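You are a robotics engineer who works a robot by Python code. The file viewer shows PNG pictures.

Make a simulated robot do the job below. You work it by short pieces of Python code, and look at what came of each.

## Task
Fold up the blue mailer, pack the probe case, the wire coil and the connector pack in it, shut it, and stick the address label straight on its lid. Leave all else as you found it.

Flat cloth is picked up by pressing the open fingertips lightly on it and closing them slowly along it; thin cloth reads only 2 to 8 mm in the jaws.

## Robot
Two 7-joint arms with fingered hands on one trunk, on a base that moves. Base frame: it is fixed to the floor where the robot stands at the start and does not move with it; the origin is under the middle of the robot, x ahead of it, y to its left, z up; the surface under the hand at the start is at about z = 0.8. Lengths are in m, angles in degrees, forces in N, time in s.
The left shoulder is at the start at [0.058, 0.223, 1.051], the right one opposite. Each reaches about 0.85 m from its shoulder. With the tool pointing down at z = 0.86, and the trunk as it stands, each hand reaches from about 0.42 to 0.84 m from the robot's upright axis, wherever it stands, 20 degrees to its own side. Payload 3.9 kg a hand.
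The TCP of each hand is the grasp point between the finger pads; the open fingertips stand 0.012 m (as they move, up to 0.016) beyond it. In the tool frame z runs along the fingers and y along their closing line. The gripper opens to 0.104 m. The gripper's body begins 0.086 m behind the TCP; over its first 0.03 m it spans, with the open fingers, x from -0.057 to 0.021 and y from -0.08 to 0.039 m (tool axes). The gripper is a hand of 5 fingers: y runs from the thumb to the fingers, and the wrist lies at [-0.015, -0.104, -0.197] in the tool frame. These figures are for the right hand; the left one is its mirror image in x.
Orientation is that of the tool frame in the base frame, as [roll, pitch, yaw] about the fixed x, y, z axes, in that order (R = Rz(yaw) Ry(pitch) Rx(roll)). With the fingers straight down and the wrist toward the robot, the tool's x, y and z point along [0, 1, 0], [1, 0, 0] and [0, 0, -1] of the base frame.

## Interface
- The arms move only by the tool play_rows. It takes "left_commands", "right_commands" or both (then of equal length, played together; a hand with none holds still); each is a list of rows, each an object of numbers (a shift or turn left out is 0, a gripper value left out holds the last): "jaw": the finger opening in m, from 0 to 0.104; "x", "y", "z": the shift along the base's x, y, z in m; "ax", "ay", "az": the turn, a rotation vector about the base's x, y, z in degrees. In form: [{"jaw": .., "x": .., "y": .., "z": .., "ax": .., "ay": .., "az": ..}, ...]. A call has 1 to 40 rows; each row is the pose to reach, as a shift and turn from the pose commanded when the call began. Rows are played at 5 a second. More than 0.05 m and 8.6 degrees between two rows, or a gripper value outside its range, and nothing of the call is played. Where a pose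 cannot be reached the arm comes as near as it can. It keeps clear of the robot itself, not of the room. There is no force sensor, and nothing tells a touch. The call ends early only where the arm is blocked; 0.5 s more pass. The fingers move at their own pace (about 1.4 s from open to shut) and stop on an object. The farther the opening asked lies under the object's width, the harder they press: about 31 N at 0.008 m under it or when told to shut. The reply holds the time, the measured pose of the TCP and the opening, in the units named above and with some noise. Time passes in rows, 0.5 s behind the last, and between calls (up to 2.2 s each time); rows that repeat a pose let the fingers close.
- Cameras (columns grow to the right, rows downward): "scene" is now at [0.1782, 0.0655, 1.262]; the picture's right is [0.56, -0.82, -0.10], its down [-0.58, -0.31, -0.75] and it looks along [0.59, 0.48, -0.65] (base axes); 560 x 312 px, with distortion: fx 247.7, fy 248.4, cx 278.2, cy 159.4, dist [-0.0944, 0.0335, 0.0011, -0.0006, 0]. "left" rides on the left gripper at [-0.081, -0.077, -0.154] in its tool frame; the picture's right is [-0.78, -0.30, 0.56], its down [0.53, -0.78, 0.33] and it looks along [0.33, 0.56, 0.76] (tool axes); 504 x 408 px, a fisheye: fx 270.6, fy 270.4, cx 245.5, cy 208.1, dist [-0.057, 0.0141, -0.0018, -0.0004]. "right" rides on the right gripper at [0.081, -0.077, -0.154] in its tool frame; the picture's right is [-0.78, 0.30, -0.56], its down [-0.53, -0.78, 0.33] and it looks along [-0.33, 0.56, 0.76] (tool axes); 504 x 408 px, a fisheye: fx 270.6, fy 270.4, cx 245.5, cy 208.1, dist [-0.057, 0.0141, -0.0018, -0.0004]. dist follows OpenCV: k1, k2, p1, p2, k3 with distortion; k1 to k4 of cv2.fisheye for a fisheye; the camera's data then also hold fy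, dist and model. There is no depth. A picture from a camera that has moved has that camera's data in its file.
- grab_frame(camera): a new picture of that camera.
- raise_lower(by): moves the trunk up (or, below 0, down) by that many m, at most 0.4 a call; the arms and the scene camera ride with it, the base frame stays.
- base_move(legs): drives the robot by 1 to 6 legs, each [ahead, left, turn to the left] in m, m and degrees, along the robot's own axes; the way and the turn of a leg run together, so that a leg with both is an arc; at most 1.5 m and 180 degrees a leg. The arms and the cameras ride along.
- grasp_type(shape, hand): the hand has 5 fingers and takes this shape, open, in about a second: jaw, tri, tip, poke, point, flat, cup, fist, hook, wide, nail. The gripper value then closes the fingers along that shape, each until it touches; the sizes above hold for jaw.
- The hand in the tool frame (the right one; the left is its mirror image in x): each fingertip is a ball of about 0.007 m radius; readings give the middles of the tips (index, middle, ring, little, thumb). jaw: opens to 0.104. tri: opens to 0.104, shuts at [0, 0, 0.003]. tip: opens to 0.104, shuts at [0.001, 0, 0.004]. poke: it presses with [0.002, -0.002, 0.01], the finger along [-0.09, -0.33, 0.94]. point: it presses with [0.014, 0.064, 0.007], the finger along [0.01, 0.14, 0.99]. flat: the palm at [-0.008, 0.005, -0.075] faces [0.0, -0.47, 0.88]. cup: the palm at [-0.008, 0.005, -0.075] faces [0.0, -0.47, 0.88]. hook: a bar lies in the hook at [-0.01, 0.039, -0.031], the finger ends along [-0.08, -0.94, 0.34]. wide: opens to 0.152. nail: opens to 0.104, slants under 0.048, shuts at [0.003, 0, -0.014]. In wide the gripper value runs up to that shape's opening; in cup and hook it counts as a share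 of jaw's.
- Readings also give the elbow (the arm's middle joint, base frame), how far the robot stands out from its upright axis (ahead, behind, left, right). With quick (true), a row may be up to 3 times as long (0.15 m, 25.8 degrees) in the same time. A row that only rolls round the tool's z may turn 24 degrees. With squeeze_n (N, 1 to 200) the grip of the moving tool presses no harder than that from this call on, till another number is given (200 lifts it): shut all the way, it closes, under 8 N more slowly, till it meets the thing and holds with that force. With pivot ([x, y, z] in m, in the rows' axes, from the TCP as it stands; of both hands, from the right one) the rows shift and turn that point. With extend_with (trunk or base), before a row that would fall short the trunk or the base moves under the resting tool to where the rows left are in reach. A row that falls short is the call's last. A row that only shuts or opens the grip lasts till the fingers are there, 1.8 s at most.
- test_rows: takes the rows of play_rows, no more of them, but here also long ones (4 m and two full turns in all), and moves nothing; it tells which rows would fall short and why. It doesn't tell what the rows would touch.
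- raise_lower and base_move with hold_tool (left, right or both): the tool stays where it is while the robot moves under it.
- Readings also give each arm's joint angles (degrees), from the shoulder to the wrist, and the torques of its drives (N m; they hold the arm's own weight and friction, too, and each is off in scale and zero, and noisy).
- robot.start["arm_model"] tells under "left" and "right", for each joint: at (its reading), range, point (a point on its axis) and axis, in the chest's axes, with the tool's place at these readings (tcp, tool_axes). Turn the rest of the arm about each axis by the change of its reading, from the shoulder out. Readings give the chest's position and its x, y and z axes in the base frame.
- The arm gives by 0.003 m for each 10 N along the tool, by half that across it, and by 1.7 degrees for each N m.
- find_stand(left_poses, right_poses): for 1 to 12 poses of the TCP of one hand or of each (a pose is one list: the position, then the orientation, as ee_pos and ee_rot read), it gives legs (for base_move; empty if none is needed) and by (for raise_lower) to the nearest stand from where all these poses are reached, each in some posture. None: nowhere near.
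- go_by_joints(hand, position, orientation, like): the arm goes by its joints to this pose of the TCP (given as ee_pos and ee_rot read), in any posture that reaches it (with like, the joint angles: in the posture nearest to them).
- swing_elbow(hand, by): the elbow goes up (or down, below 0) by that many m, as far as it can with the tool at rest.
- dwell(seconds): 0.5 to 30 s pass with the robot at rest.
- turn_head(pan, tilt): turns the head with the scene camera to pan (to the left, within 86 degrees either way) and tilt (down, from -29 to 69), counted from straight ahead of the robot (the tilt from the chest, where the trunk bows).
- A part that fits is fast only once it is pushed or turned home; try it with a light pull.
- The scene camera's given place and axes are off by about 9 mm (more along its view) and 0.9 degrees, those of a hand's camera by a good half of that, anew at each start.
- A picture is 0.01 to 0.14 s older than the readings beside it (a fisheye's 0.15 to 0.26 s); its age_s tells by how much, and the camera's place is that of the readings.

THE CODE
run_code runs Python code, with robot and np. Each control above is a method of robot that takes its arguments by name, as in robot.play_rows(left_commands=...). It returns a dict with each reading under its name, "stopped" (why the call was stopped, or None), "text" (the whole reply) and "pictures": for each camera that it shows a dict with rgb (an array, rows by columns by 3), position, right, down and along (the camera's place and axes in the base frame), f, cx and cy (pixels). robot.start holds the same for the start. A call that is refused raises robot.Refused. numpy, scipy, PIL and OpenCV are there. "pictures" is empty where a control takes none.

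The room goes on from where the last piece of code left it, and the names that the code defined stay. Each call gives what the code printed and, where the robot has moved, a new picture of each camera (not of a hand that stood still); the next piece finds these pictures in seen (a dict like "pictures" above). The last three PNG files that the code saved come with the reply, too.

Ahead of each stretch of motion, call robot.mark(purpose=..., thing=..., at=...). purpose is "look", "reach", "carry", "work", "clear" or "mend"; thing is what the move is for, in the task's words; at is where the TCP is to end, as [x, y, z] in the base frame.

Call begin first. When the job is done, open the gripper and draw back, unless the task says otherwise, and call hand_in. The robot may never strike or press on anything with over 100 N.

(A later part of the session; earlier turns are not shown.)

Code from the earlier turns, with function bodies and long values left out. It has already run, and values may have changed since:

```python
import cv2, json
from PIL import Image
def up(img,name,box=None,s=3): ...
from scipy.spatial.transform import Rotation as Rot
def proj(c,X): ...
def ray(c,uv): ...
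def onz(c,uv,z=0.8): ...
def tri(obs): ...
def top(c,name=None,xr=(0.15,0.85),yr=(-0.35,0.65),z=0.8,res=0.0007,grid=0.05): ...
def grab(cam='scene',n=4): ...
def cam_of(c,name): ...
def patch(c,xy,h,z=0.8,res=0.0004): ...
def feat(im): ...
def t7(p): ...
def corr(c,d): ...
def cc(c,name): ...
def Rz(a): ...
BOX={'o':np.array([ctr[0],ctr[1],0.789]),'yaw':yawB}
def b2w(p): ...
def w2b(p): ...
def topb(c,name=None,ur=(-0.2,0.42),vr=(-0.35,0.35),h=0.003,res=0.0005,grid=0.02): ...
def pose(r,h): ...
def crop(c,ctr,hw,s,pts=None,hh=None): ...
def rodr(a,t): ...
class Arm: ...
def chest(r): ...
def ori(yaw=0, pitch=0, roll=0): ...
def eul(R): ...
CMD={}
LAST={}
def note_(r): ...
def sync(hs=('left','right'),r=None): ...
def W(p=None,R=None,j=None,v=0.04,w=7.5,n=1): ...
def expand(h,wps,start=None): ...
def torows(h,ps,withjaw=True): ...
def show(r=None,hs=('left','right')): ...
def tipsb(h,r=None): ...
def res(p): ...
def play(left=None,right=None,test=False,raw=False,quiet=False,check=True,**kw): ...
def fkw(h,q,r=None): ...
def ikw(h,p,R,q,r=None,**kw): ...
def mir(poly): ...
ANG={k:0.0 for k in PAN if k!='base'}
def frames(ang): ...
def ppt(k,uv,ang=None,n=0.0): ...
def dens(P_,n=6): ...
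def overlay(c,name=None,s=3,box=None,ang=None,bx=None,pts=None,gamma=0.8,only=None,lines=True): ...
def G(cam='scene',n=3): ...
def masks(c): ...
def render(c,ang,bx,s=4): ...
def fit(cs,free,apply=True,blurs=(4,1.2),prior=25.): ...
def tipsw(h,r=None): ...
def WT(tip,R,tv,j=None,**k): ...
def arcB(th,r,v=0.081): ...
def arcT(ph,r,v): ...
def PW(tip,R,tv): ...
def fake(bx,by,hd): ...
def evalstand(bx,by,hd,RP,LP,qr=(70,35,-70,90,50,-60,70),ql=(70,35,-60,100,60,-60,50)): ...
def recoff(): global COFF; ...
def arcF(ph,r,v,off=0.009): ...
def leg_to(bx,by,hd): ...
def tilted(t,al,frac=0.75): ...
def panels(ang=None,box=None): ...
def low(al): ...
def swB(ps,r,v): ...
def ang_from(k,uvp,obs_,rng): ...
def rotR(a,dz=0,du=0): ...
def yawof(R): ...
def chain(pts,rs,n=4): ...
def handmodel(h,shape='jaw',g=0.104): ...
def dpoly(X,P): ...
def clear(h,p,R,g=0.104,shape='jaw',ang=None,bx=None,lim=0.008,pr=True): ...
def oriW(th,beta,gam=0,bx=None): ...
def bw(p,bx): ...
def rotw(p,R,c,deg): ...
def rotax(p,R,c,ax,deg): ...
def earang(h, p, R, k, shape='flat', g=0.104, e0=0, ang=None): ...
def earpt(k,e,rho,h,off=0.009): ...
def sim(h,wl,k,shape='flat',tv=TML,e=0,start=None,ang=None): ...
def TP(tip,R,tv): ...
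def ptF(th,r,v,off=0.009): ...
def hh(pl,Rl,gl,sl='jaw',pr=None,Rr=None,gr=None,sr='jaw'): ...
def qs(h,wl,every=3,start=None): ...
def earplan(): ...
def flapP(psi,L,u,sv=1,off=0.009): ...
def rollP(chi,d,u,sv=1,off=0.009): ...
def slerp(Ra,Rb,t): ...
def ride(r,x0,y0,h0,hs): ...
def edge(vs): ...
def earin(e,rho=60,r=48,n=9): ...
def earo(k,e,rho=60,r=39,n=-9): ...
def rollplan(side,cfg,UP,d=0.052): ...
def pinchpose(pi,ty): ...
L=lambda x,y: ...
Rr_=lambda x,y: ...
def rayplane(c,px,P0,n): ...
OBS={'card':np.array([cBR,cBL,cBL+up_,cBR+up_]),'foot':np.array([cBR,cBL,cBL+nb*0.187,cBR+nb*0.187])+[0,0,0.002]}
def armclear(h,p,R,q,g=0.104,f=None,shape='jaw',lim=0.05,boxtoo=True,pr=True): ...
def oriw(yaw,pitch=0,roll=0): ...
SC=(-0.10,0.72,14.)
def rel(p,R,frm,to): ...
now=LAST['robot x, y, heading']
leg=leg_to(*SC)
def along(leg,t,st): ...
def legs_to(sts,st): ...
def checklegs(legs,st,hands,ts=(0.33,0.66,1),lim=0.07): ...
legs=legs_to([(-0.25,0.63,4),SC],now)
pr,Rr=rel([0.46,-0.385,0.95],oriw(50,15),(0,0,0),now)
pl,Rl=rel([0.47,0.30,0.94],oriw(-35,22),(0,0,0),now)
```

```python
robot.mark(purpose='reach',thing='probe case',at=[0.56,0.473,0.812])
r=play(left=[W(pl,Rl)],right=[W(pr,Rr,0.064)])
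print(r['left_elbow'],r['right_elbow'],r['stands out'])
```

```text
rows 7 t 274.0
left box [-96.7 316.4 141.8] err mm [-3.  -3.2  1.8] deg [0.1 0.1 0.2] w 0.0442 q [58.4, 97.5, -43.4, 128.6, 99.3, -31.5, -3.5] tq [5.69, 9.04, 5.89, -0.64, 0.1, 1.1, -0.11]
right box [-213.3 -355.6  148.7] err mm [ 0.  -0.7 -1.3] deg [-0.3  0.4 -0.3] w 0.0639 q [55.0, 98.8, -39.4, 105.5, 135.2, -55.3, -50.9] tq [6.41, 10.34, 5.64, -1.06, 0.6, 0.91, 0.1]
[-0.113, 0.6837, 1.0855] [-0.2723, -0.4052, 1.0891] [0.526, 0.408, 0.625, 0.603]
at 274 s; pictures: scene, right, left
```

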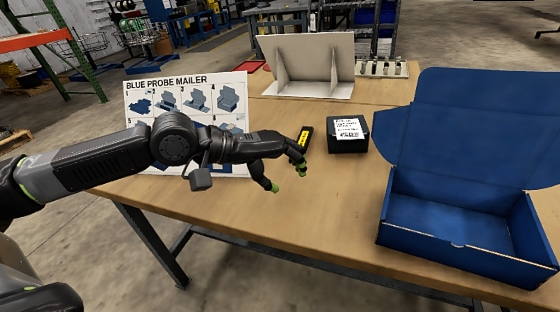

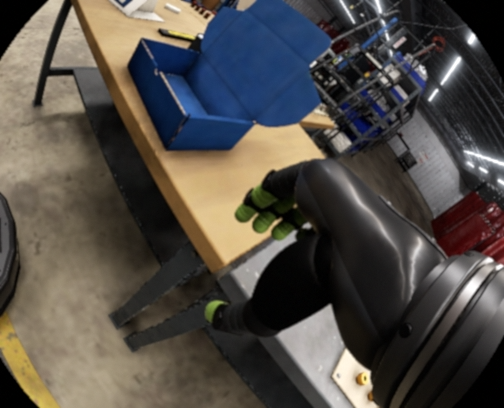

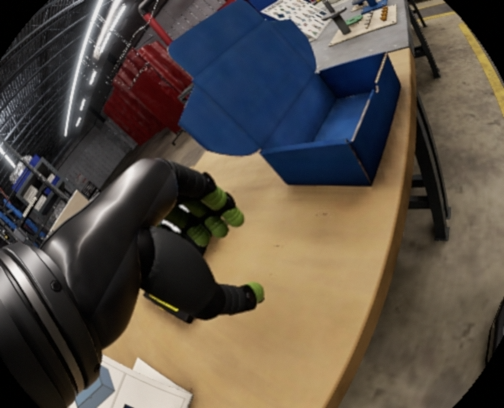

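```python
r=note_(robot.base_move(legs=legs)); print(r['stopped'],r['robot x, y, heading']); sync()
r=note_(robot.turn_head(pan=-38,tilt=33))
cs=G('scene',4); cr=G('right',4); cl=G('left',4)
def ovl(c,name,s=3,box=None,polys=(),pts=None,gamma=0.8):
    im=overlay(c,None,s,box=box,pts=pts,gamma=gamma); x0,y0=(box or (0,0))[:2]
    for P_ in polys:
        uv=proj(c,dens(np.array(P_))); q=((uv-[x0,y0]+0.5)*s-0.5)
        for i in range(len(q)):
            if uv[i,0]>-5000 and uv[(i+1)%len(q),0]>-5000: cv2.line(im,tuple(map(int,q[i])),tuple(map(int,q[(i+1)%len(q)])),(60,255,60),1,cv2.LINE_AA)
    Image.fromarray(im).save(name)
ovl(cs,'s.png',3,polys=OBS.values()); ovl(cr,'r.png',2,polys=OBS.values()); ovl(cl,'l.png',2,polys=OBS.values()); show(r)
```

```text
None [-0.0999, 0.7188, 14.1]
left box [ -68.2 1061.5  143.3] err mm [ 0.   0.3 -0.1] deg [0. 0. 0.] w 0.0442 q [58.0, 96.8, -43.8, 126.1, 101.8, -31.6, -6.7] tq [5.9, 8.2, 6.43, -1.08, 0.06, 1.07, -0.02]
right box [ 73.4 394.1 148.3] err mm [ 0.   0.  -0.2] deg [0.  0.1 0.1] w 0.0639 q [56.0, 96.0, -37.8, 105.7, 131.2, -56.5, -47.0] tq [6.86, 9.47, 5.56, -0.89, 0.49, 0.97, 0.11]
at 280 s; pictures: scene, right, left, s.png, r.png, l.png
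```

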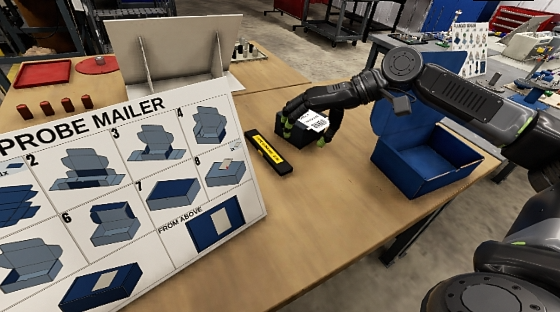

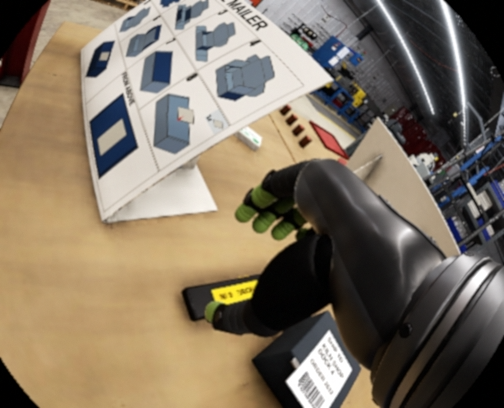

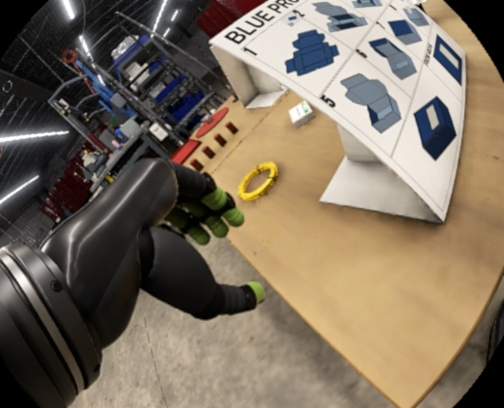

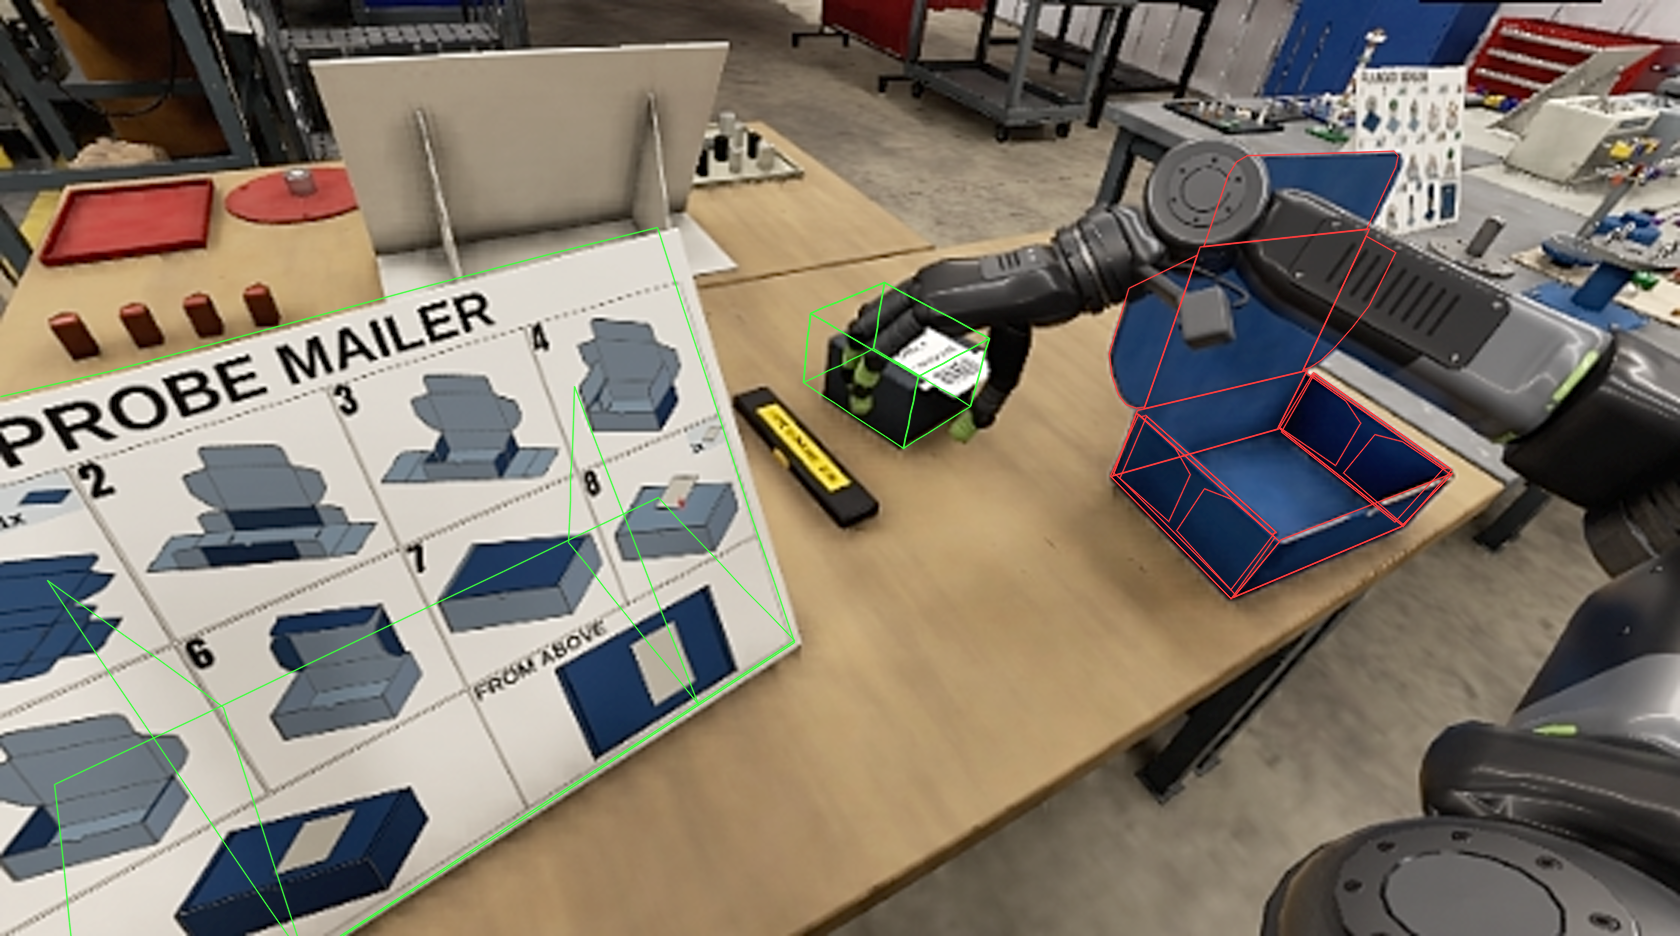

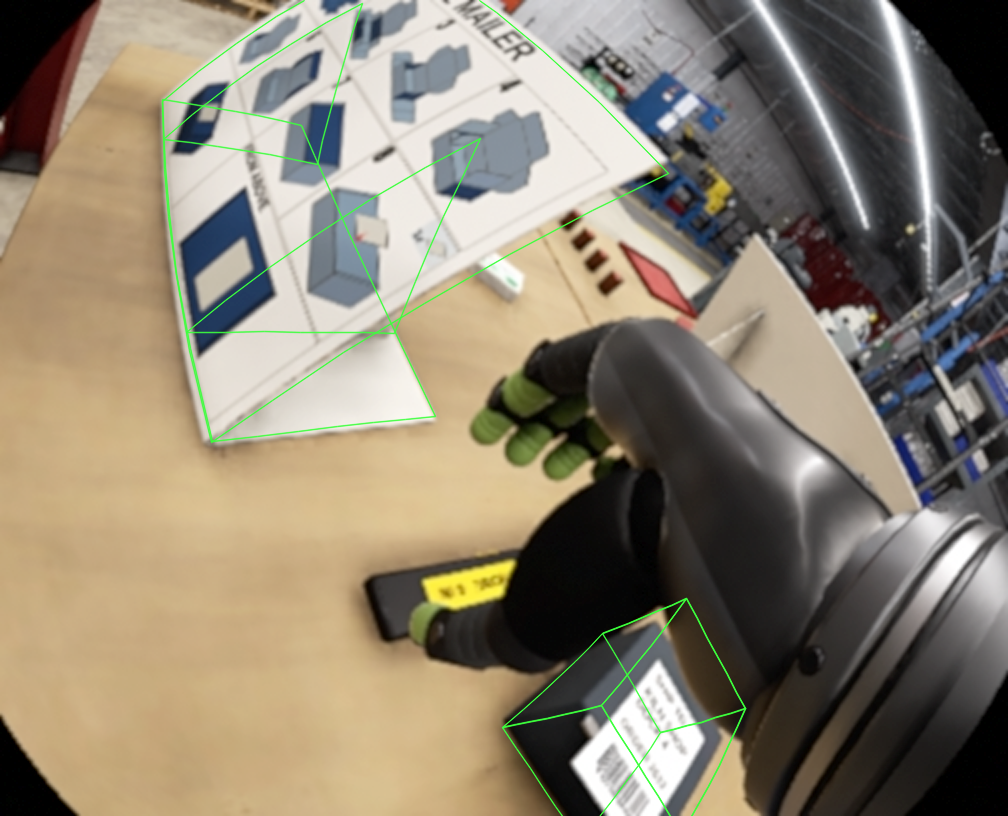

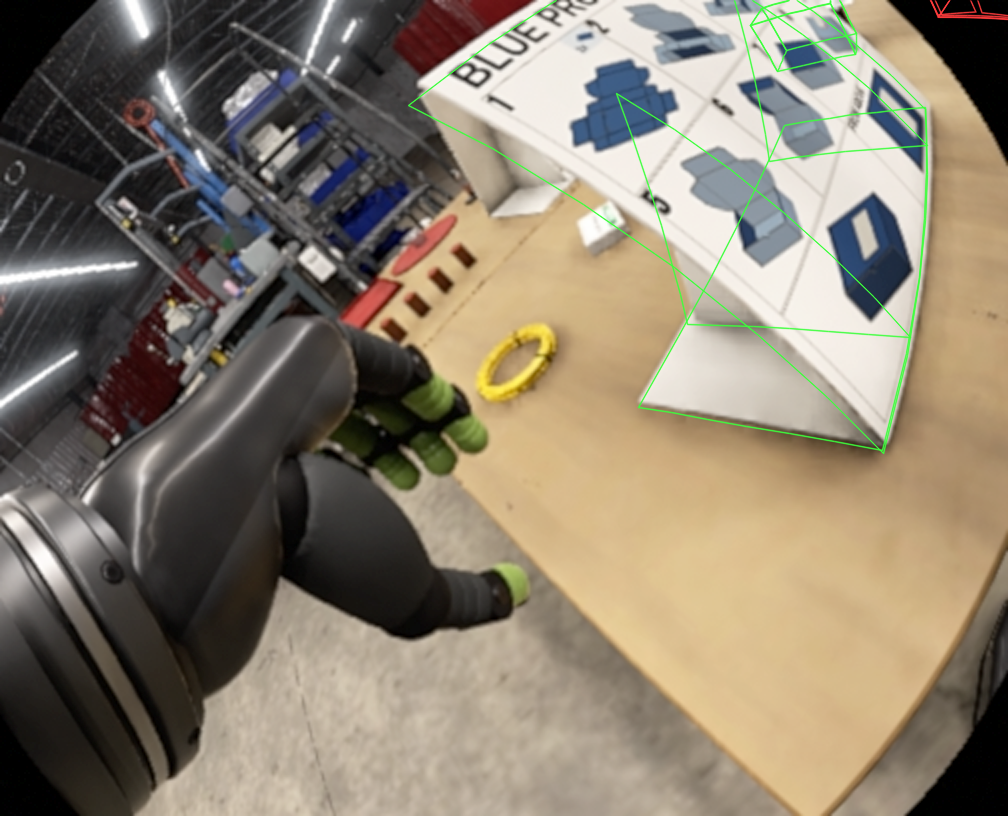

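```python
overlay(cs,'s.png',14,box=(235,115,345,185),lines=False,gamma=0.55)
overlay(cr,'r.png',7,box=(170,260,380,408),lines=False,gamma=0.55)
overlay(cl,'l.png',10,box=(225,90,335,210),lines=False)
cs_case,cr_case,cl_case=cs,cr,cl
```

```text
at 280 s; pictures: s.png, r.png, l.png
```

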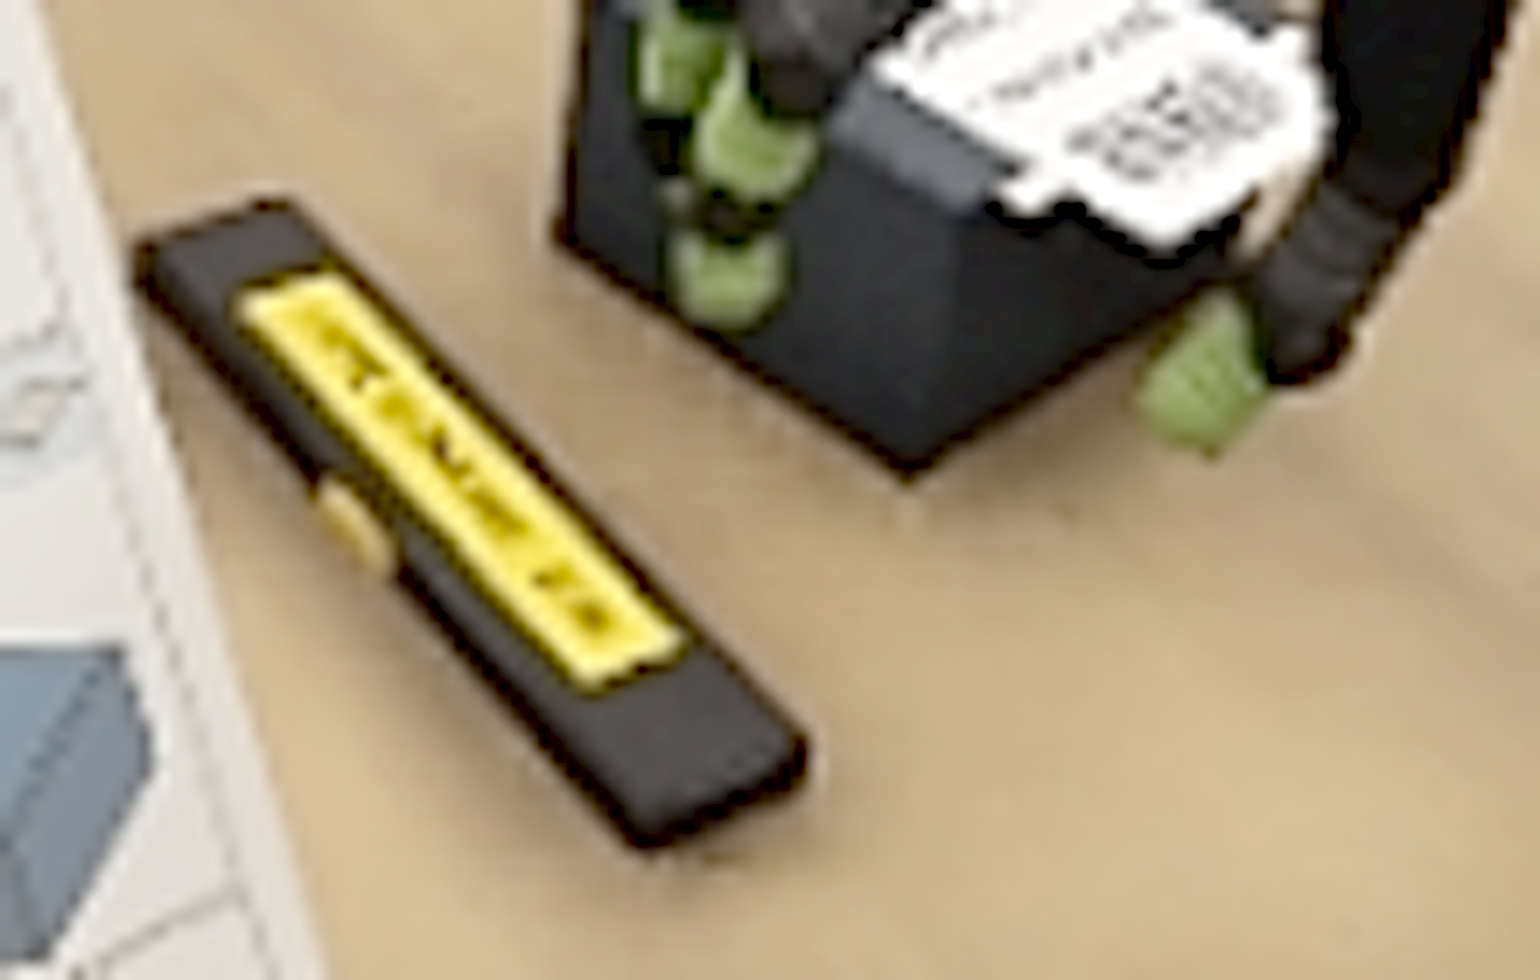

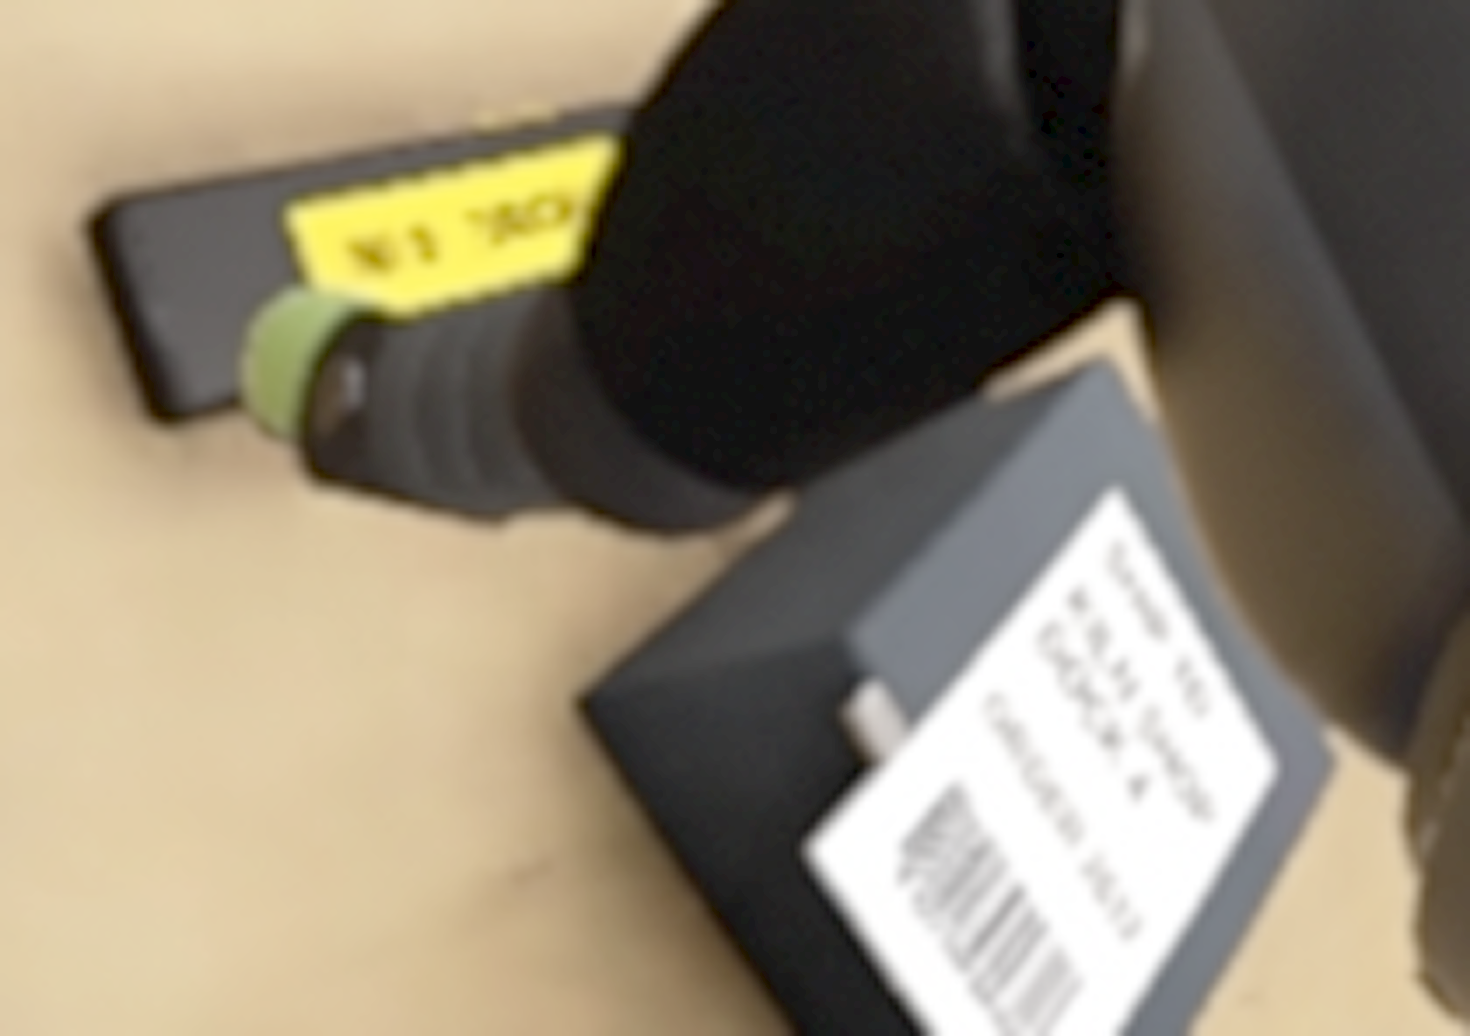

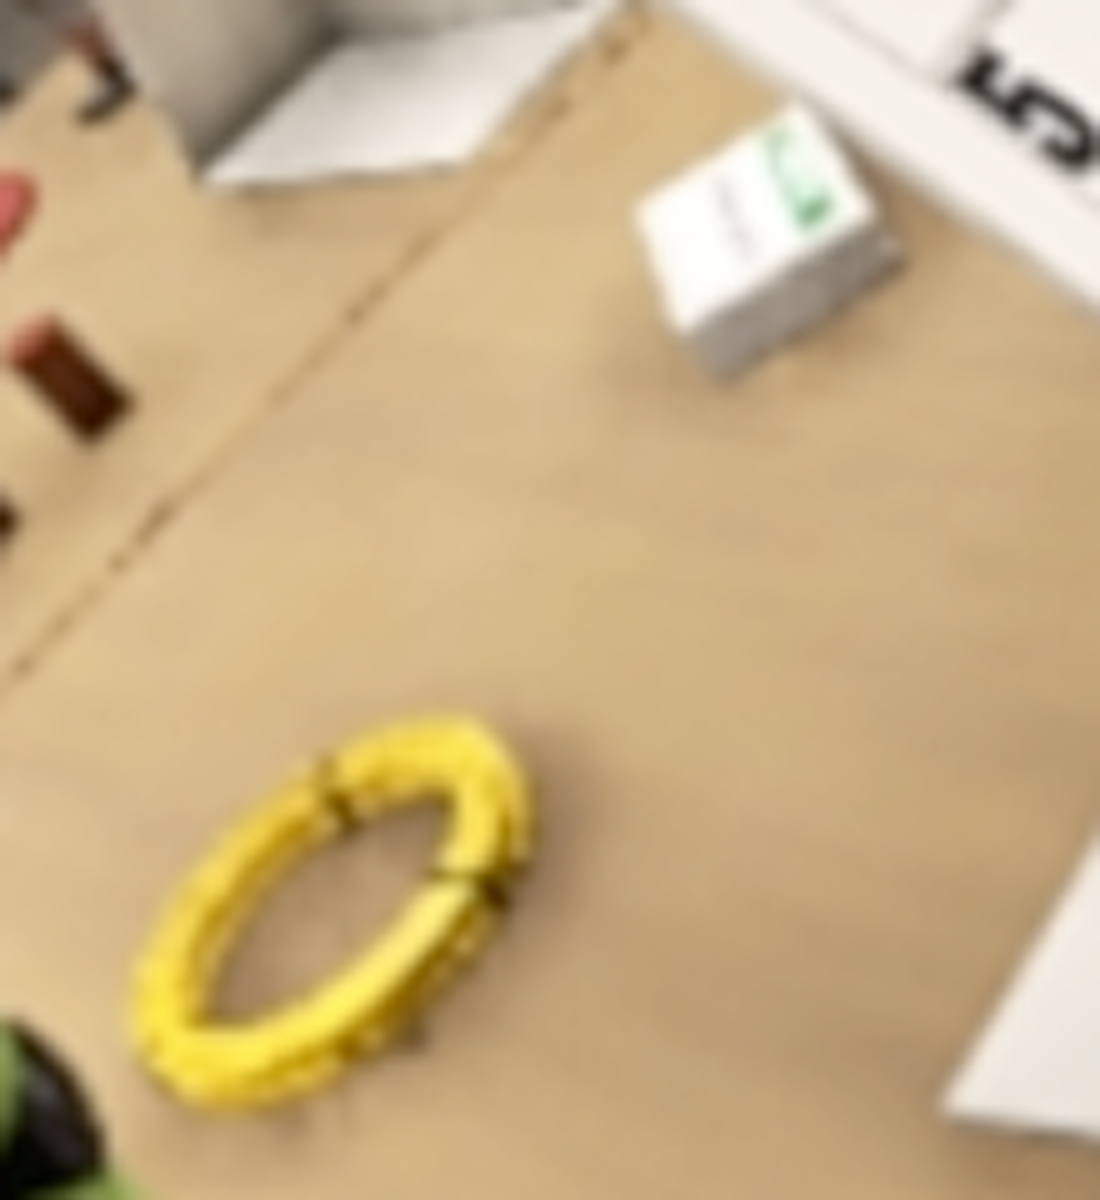

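```python
import inspect
print(CMD)
print(BOX, ANG)
print(OBS.keys() if isinstance(OBS,dict) else type(OBS))
cs=G('scene',3); cr=G('right',3); cl=G('left',3)
from PIL import Image
Image.fromarray(cs['rgb']).resize((1680,936),Image.LANCZOS).save('a.png')
Image.fromarray(cr['rgb']).resize((1260,1020),Image.LANCZOS).save('b.png')
Image.fromarray(cl['rgb']).resize((1260,1020),Image.LANCZOS).save('c.png')
```

```text
{'left': [array([0.2848, 1.1179, 0.9434]), array([[ 0.3567,  0.8672,  0.3475],
       [ 0.9342, -0.3318, -0.131 ],
       [ 0.0017,  0.3714, -0.9285]]), 0.045], 'right': [array([0.4395, 0.4537, 0.9485]), array([[-0.8996,  0.4211,  0.1161],
       [ 0.4368,  0.8693,  0.2313],
       [-0.0035,  0.2588, -0.9659]]), 0.064]}
{'o': array([0.3739, 0.0583, 0.8   ]), 'yaw': np.float64(0.019683857177542473)} {'F': 87, 'B': np.float64(85.87153681191717), 'eFL': 90, 'eFR': 90, 'eBL': 90, 'eBR': 90, 'lid': -1.3, 'wL': 0.0, 'wR': 0.0, 'T': 0, 'oL': 90, 'sL': 90, 'iL': 90, 'oR': 90, 'sR': 90, 'iR': 90, 'pit': 0, 'rol': 0}
dict_keys(['card', 'foot', 'gus0', 'gus1', 'dispT', 'disp0', 'disp1', 'disp2', 'disp3'])
at 280 s; pictures: a.png, b.png, c.png
```

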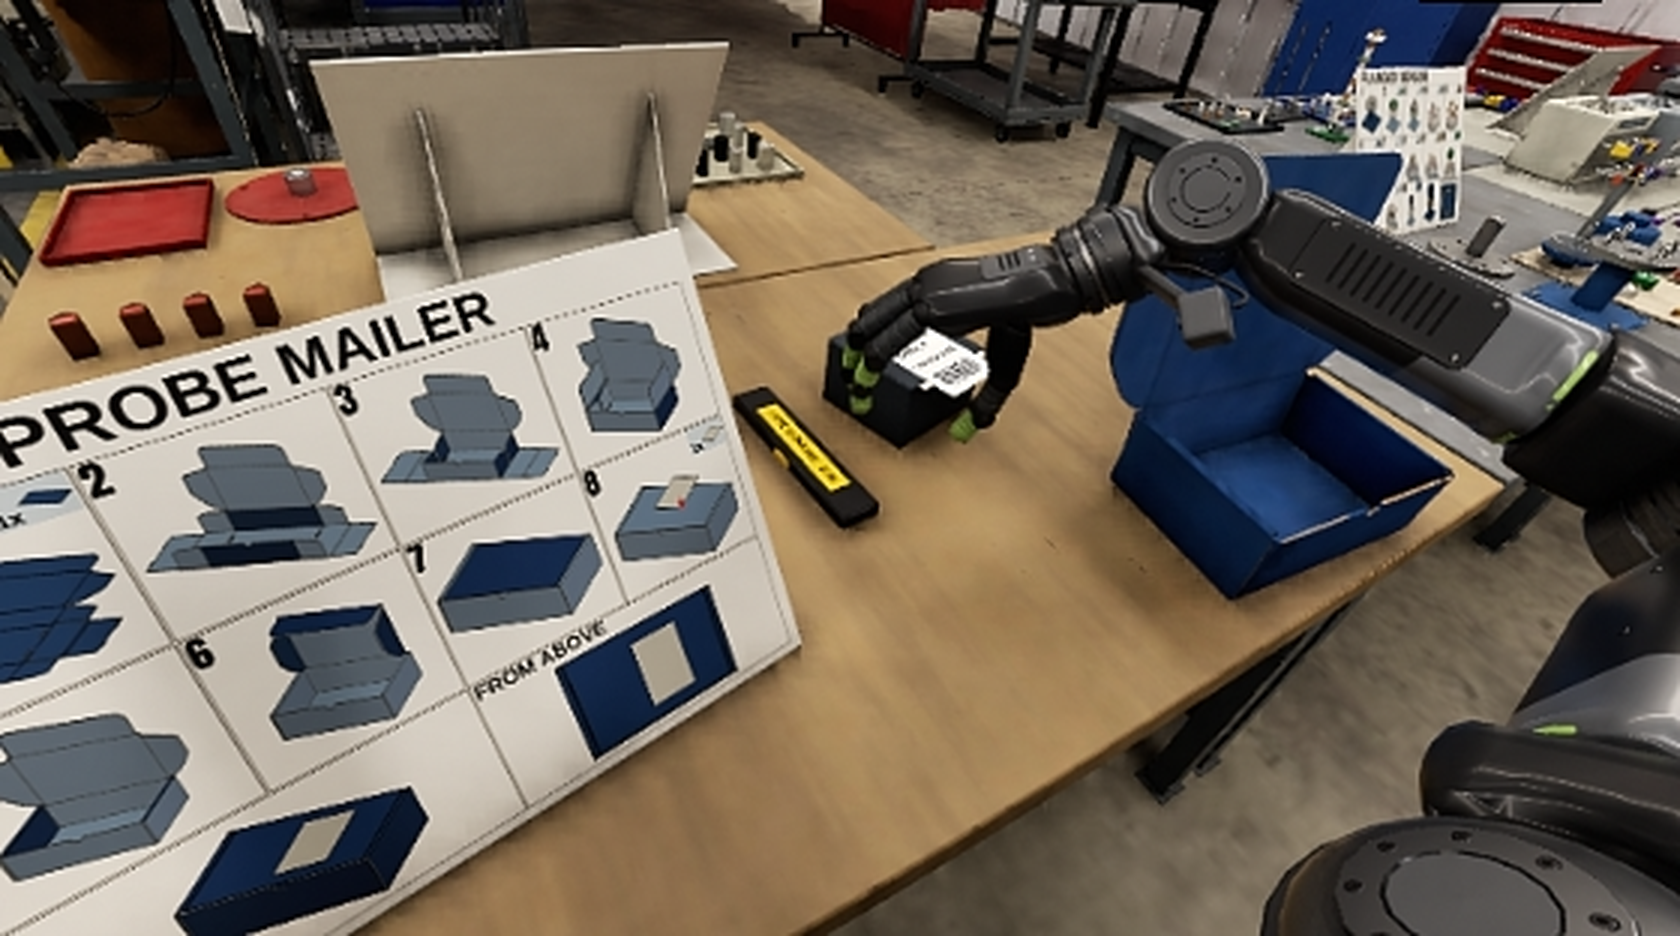

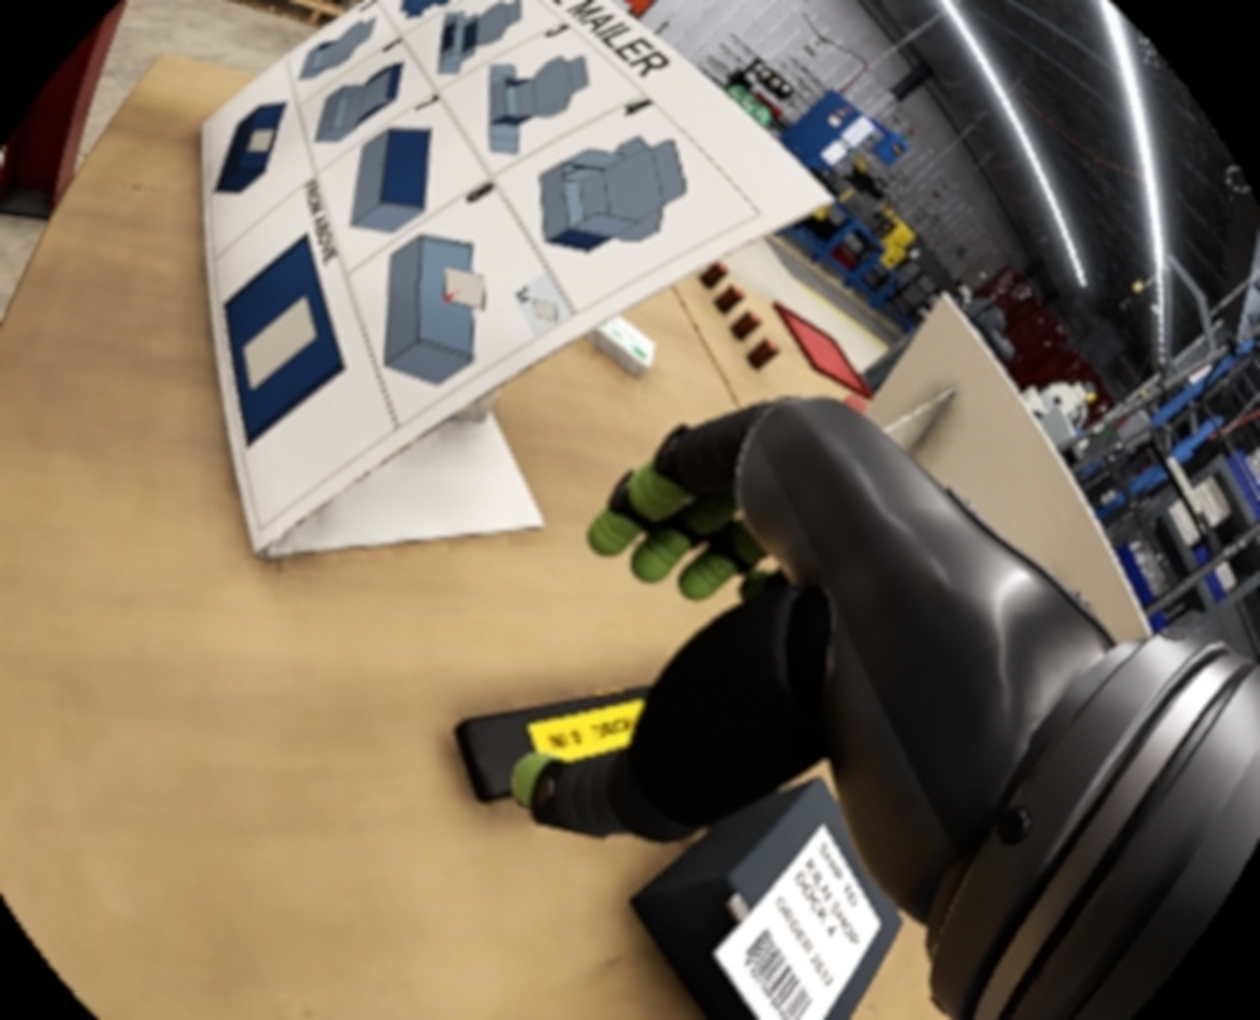

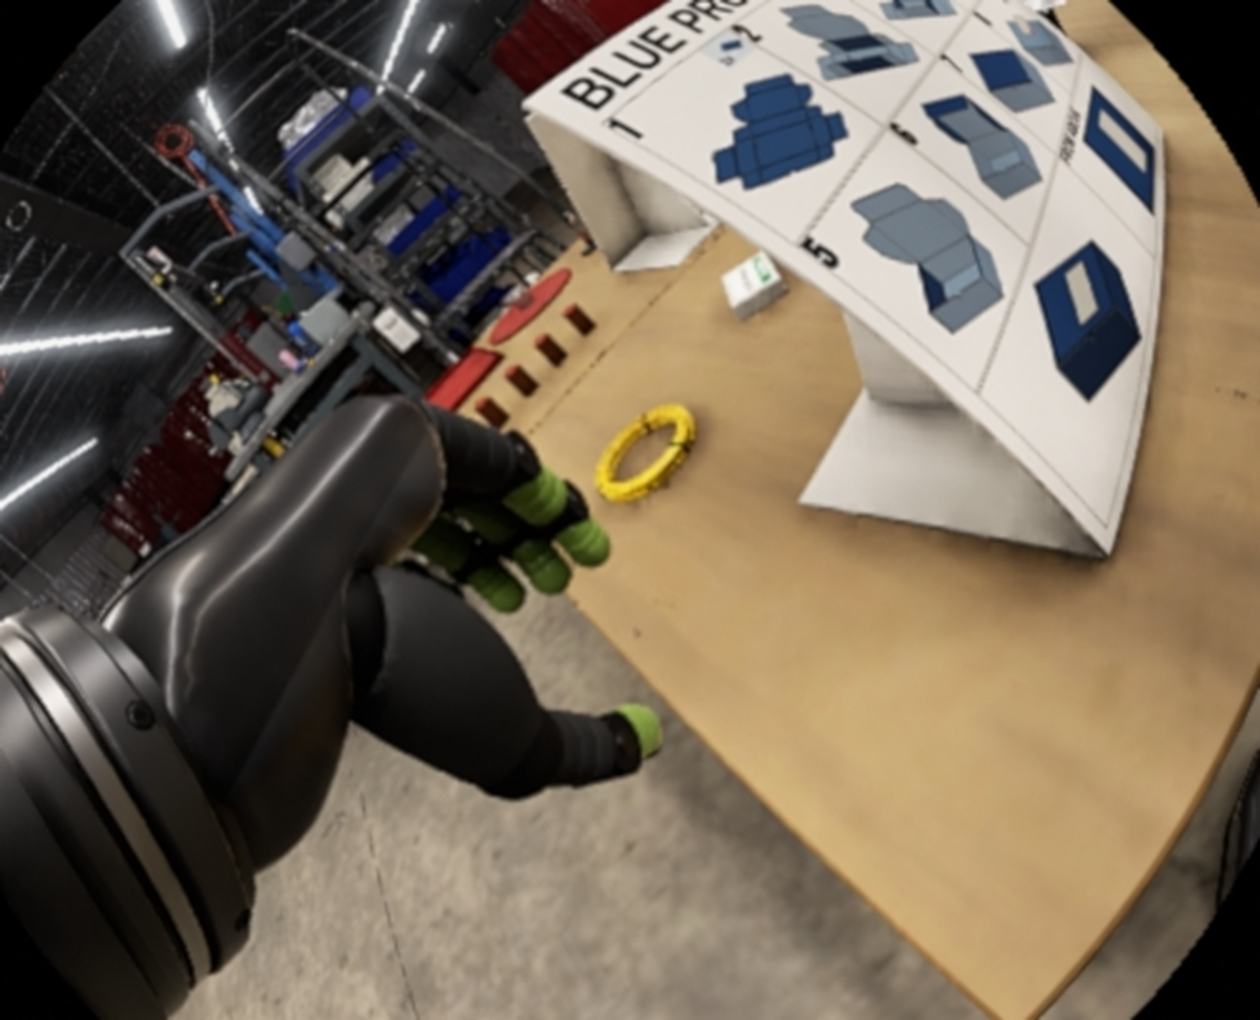

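```python
def P(box,s,xy): return (box[0]+xy[0]/s-0.5, box[1]+xy[1]/s-0.5)
S=lambda xy:P((235,115),14,xy)
Rr_=lambda xy:P((170,260),7,xy)
L_=lambda xy:P((225,90),10,xy)
for z in (0.812,0.815,0.82):
    print(z,[np.round(onz(cs_case,S(p),z)[:2],4) for p in [(640,810),(800,735),(285,200),(140,250)]])
    print('  r',[np.round(onz(cr_case,Rr_(p),z)[:2],4) for p in [(105,205),(170,420)]])
print('bottom',onz(cs_case,S((645,850)),0.8))
print(tri([(cs_case,S((640,810))),(cr_case,Rr_((105,205)))]))
print(tri([(cs_case,S((800,735))),(cr_case,Rr_((170,420)))]))
print('coil',[np.round(onz(cl_case,L_(p),0.808)[:2],4) for p in [(135,1000),(230,1105),(470,715),(530,810)]])
print('pack top',[np.round(onz(cl_case,L_(p),0.825)[:2],4) for p in [(635,208),(795,103),(880,218),(685,335)]], [np.round(onz(cl_case,L_(p),0.8)[:2],4) for p in [(725,378),(905,260)]])
```

```text
0.812 [array([[0.4733, 0.4777, 0.812 ]]), array([[0.4821, 0.4406, 0.812 ]]), array([[0.6697, 0.477 , 0.812 ]]), array([[0.6608, 0.5132, 0.812 ]])]
  r [array([[0.4694, 0.4769, 0.812 ]]), array([[0.4748, 0.4391, 0.812 ]])]
0.815 [array([[0.4707, 0.4792, 0.815 ]]), array([[0.4794, 0.4424, 0.815 ]]), array([[0.6657, 0.4785, 0.815 ]]), array([[0.6569, 0.5144, 0.815 ]])]
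  r [array([[0.4677, 0.4759, 0.815 ]]), array([[0.4731, 0.4385, 0.815 ]])]
0.82 [array([[0.4663, 0.4817, 0.82  ]]), array([[0.475 , 0.4453, 0.82  ]]), array([[0.6592, 0.481 , 0.82  ]]), array([[0.6505, 0.5165, 0.82  ]])]
  r [array([[0.4649, 0.4742, 0.82  ]]), array([[0.4701, 0.4375, 0.82  ]])]
bottom [[0.4739 0.475  0.8   ]]
(array([0.4712, 0.4777, 0.8121]), [0.001634799117760568, 0.0016347991177603468])
(array([0.4785, 0.4404, 0.8117]), [0.0031248924963035505, 0.0031248924963034664])
coil [array([[0.6284, 1.0853, 0.808 ]]), array([[0.5685, 1.0864, 0.808 ]]), array([[0.6115, 0.996 , 0.808 ]]), array([[0.5661, 1.0072, 0.808 ]])]
pack top [array([[0.7071, 0.8648, 0.825 ]]), array([[0.6862, 0.8221, 0.825 ]]), array([[0.6079, 0.8578, 0.825 ]]), array([[0.6336, 0.901 , 0.825 ]])] [array([[0.6565, 0.8914, 0.8   ]]), array([[0.6355, 0.8459, 0.8   ]])]
at 280 s; pictures: none, as the robot has not moved
```

```python
print([k for k in LAST.keys()])
for h in ('left','right'):
    p=np.array(LAST[h+'_ee_pos']); R=Rot.from_euler('xyz',LAST[h+'_ee_rot'],degrees=True).as_matrix()
    print(h,((tipsw(h)-p)@R).round(4))
for g in (0.038,0.05,0.06):
    m=handmodel('right','jaw',g)
    print(g,{k:v[-1].round(3).tolist() for k,v in m.items()})
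```

```text
['stopped', 'time', 'left_ee_pos', 'left_ee_rot', 'left_grip_width', 'left_shape', 'left_fingertips', 'left_joint angles', 'left_joint torques', 'left_elbow', 'right_ee_pos', 'right_ee_rot', 'right_grip_width', 'right_shape', 'right_fingertips', 'right_joint angles', 'right_joint torques', 'right_elbow', 'trunk travel left (down, up)', 'robot x, y, heading', 'stands out', 'chest position', 'chest axes', 'head pan, tilt', 'arm_model', 'left hand out of reach, approached as far as the arm can', "left joints allow a turn about the tool's z of", "right joints allow a turn about the tool's z of"]
left [[-0.0059  0.0304  0.0046]
 [ 0.0107  0.0299  0.0037]
 [ 0.028   0.0297 -0.0006]
 [ 0.0421  0.0321 -0.0116]
 [ 0.     -0.0306  0.0037]]
right [[ 0.0062  0.0394  0.0041]
 [-0.011   0.0387  0.0045]
 [-0.028   0.0398 -0.0002]
 [-0.0434  0.0423 -0.0118]
 [-0.0006 -0.0404  0.0028]]
0.038 {'index': [0.006, 0.026, 0.003, 0.007], 'middle': [-0.011, 0.026, 0.004, 0.007], 'ring': [-0.028, 0.026, 0.0, 0.007], 'little': [-0.043, 0.026, -0.016, 0.007], 'thumb': [0.0, -0.027, 0.002, 0.007], 'palm': [-0.037, -0.045, -0.128, 0.02], 'wrist': [-0.015, -0.104, -0.197, 0.045], 'cam': [0.084, -0.083, -0.162, 0.018]}
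0.05 {'index': [0.006, 0.032, 0.003, 0.007], 'middle': [-0.011, 0.032, 0.004, 0.007], 'ring': [-0.028, 0.032, 0.0, 0.007], 'little': [-0.043, 0.032, -0.016, 0.007], 'thumb': [0.0, -0.033, 0.002, 0.007], 'palm': [-0.037, -0.045, -0.128, 0.02], 'wrist': [-0.015, -0.104, -0.197, 0.045], 'cam': [0.084, -0.083, -0.162, 0.018]}
0.06 {'index': [0.006, 0.037, 0.003, 0.007], 'middle': [-0.011, 0.037, 0.004, 0.007], 'ring': [-0.028, 0.037, 0.0, 0.007], 'little': [-0.043, 0.037, -0.016, 0.007], 'thumb': [0.0, -0.038, 0.002, 0.007], 'palm': [-0.037, -0.045, -0.128, 0.02], 'wrist': [-0.015, -0.104, -0.197, 0.045], 'cam': [0.084, -0.083, -0.162, 0.018]}
at 280 s; pictures: none, as the robot has not moved
```

```python
CC=np.array([0.569,0.477,0.8]); cd=np.array([np.cos(np.radians(10.9)),np.sin(np.radians(10.9)),0])
pg=CC-0.025*cd+[0,0,0.0122]; Rg=oriw(100.9,0,-3)
wl=[W(pg+[-0.03,-0.004,0.075],oriw(92,3,-3),0.064,v=0.035),W(pg+[-0.004,0,0.03],Rg,v=0.03),W(pg+[0,0,0.008],v=0.015),W(pg,v=0.008)]
q=np.array(LAST['right_joint angles'])
for p,R,j in expand('right',wl): q=armclear('right',p,R,q,j)
play(right=wl,test=True)
for u in (-0.03,-0.02,-0.01,0,0.01,0.02,0.03):
  for pit in (0,):
    print(u,end=' '); clear('right',b2w([u,0.025,0.0145]),ori(0,pit,-3),0.052,lim=0.012)
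```

```text
right [ 45.  81. -16.  98. 118. -74. -45.] e0.000 elbow [0.16 0.21 1.  ] {}
right [ 62.  75. -33.  92. 116. -80. -52.] e0.000 elbow [0.19 0.23 0.99] {}
right [ 75.  71. -48.  84. 115. -84. -60.] e0.000 elbow [0.22 0.25 1.  ] {}
right [ 81.  65. -55.  77. 114. -88. -67.] e0.000 elbow [0.24 0.27 1.  ] {'fore': ('wL', 0.05)}
right [ 82.  62. -57.  71. 112. -90. -74.] e0.000 elbow [0.26 0.28 1.  ] {'thumb': ('disp3', 0.048), 'fore': ('wL', 0.046)}
right [ 82.  58. -60.  65. 111. -92. -81.] e0.000 elbow [0.27 0.3  0.99] {'thumb': ('disp3', 0.041), 'fore': ('wL', 0.048)}
right [ 82.  57. -60.  64. 110. -91. -82.] e0.000 elbow [0.27 0.3  0.99] {'thumb': ('dispT', 0.038), 'fore': ('wL', 0.047)}
right [ 81.  57. -60.  63. 110. -90. -83.] e0.000 elbow [0.28 0.3  0.98] {'thumb': ('disp3', 0.038), 'fore': ('wL', 0.047)}
right [ 80.  57. -60.  63. 110. -89. -83.] e0.000 elbow [0.27 0.3  0.98] {'thumb': ('disp3', 0.038), 'fore': ('wL', 0.047)}
9 rows: every row is in reach
right fingertips at the last pose, as now bent (base frame): [[0.532, 0.511, 0.809], [0.548, 0.514, 0.81], [0.565, 0.519, 0.815], [0.578, 0.523, 0.827], [0.552, 0.435, 0.81]]
-0.03    index-base:1 index-table:4 middle-base:1 middle-table:4 ring-base:6 ring-table:9 thumb-base:3 thumb-F:-1 thumb-table:6
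-0.02    index-base:1 index-table:4 middle-base:1 middle-table:4 ring-base:6 ring-table:9 thumb-base:3 thumb-F:9 thumb-table:6
-0.01    index-base:1 index-table:4 middle-base:1 middle-table:4 ring-base:6 ring-table:9 thumb-base:3 thumb-table:6
0    index-base:1 index-table:4 middle-base:1 middle-table:4 ring-base:6 ring-table:9 thumb-base:3 thumb-table:6
0.01    index-base:1 index-table:4 middle-base:1 middle-table:4 ring-base:6 ring-table:9 thumb-base:3 thumb-table:6
0.02    index-base:1 index-B:9 index-table:4 middle-base:1 middle-B:9 middle-table:4 ring-base:6 ring-B:9 ring-table:9 little-B:10 thumb-base:3 thumb-table:6
0.03    index-base:1 index-B:-1 index-lid:10 index-table:4 middle-base:1 middle-B:-1 middle-lid:10 middle-table:4 ring-base:6 ring-B:-1 ring-lid:8 ring-table:9 little-B:0 little-lid:4 thumb-base:3 thumb-table:6
at 280 s; pictures: scene
```

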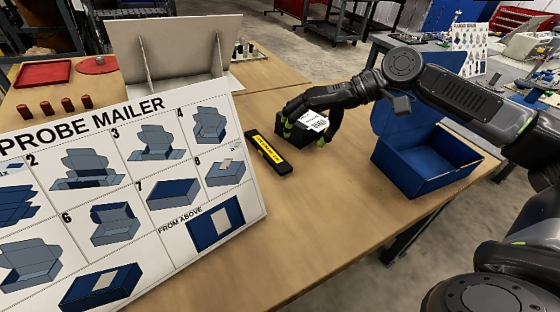

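```python
robot.mark(purpose='reach',thing='probe case',at=pg.tolist())
wl2=wl+[W(pg,j=0.05),W(pg,j=0.028)]
r=play(right=wl2,squeeze_n=20)
print(r['right_grip_width'],tipsw('right').round(4))
cs=G('scene',2); cr=G('right',2)
ovl(cs,'a.png',8,(215,70,375,190)); ovl(cr,'b.png',3)
```

```text
rows 11 t 284.4
right box [177.1 410.1  12.9] err mm [-1.6 -0.4  0.7] deg [0.1 0.2 0. ] w 0.0375 q [70.8, 53.5, -43.0, 63.6, 101.0, -94.4, -82.3] tq [13.45, 5.97, 4.14, 3.45, 0.36, 0.39, 0.13]
0.0375 [[0.5315 0.4977 0.8087]
 [0.5485 0.5023 0.8092]
 [0.5653 0.506  0.8128]
 [0.58   0.504  0.8271]
 [0.546  0.4479 0.8109]]
at 284 s; pictures: scene, right, a.png, b.png
```

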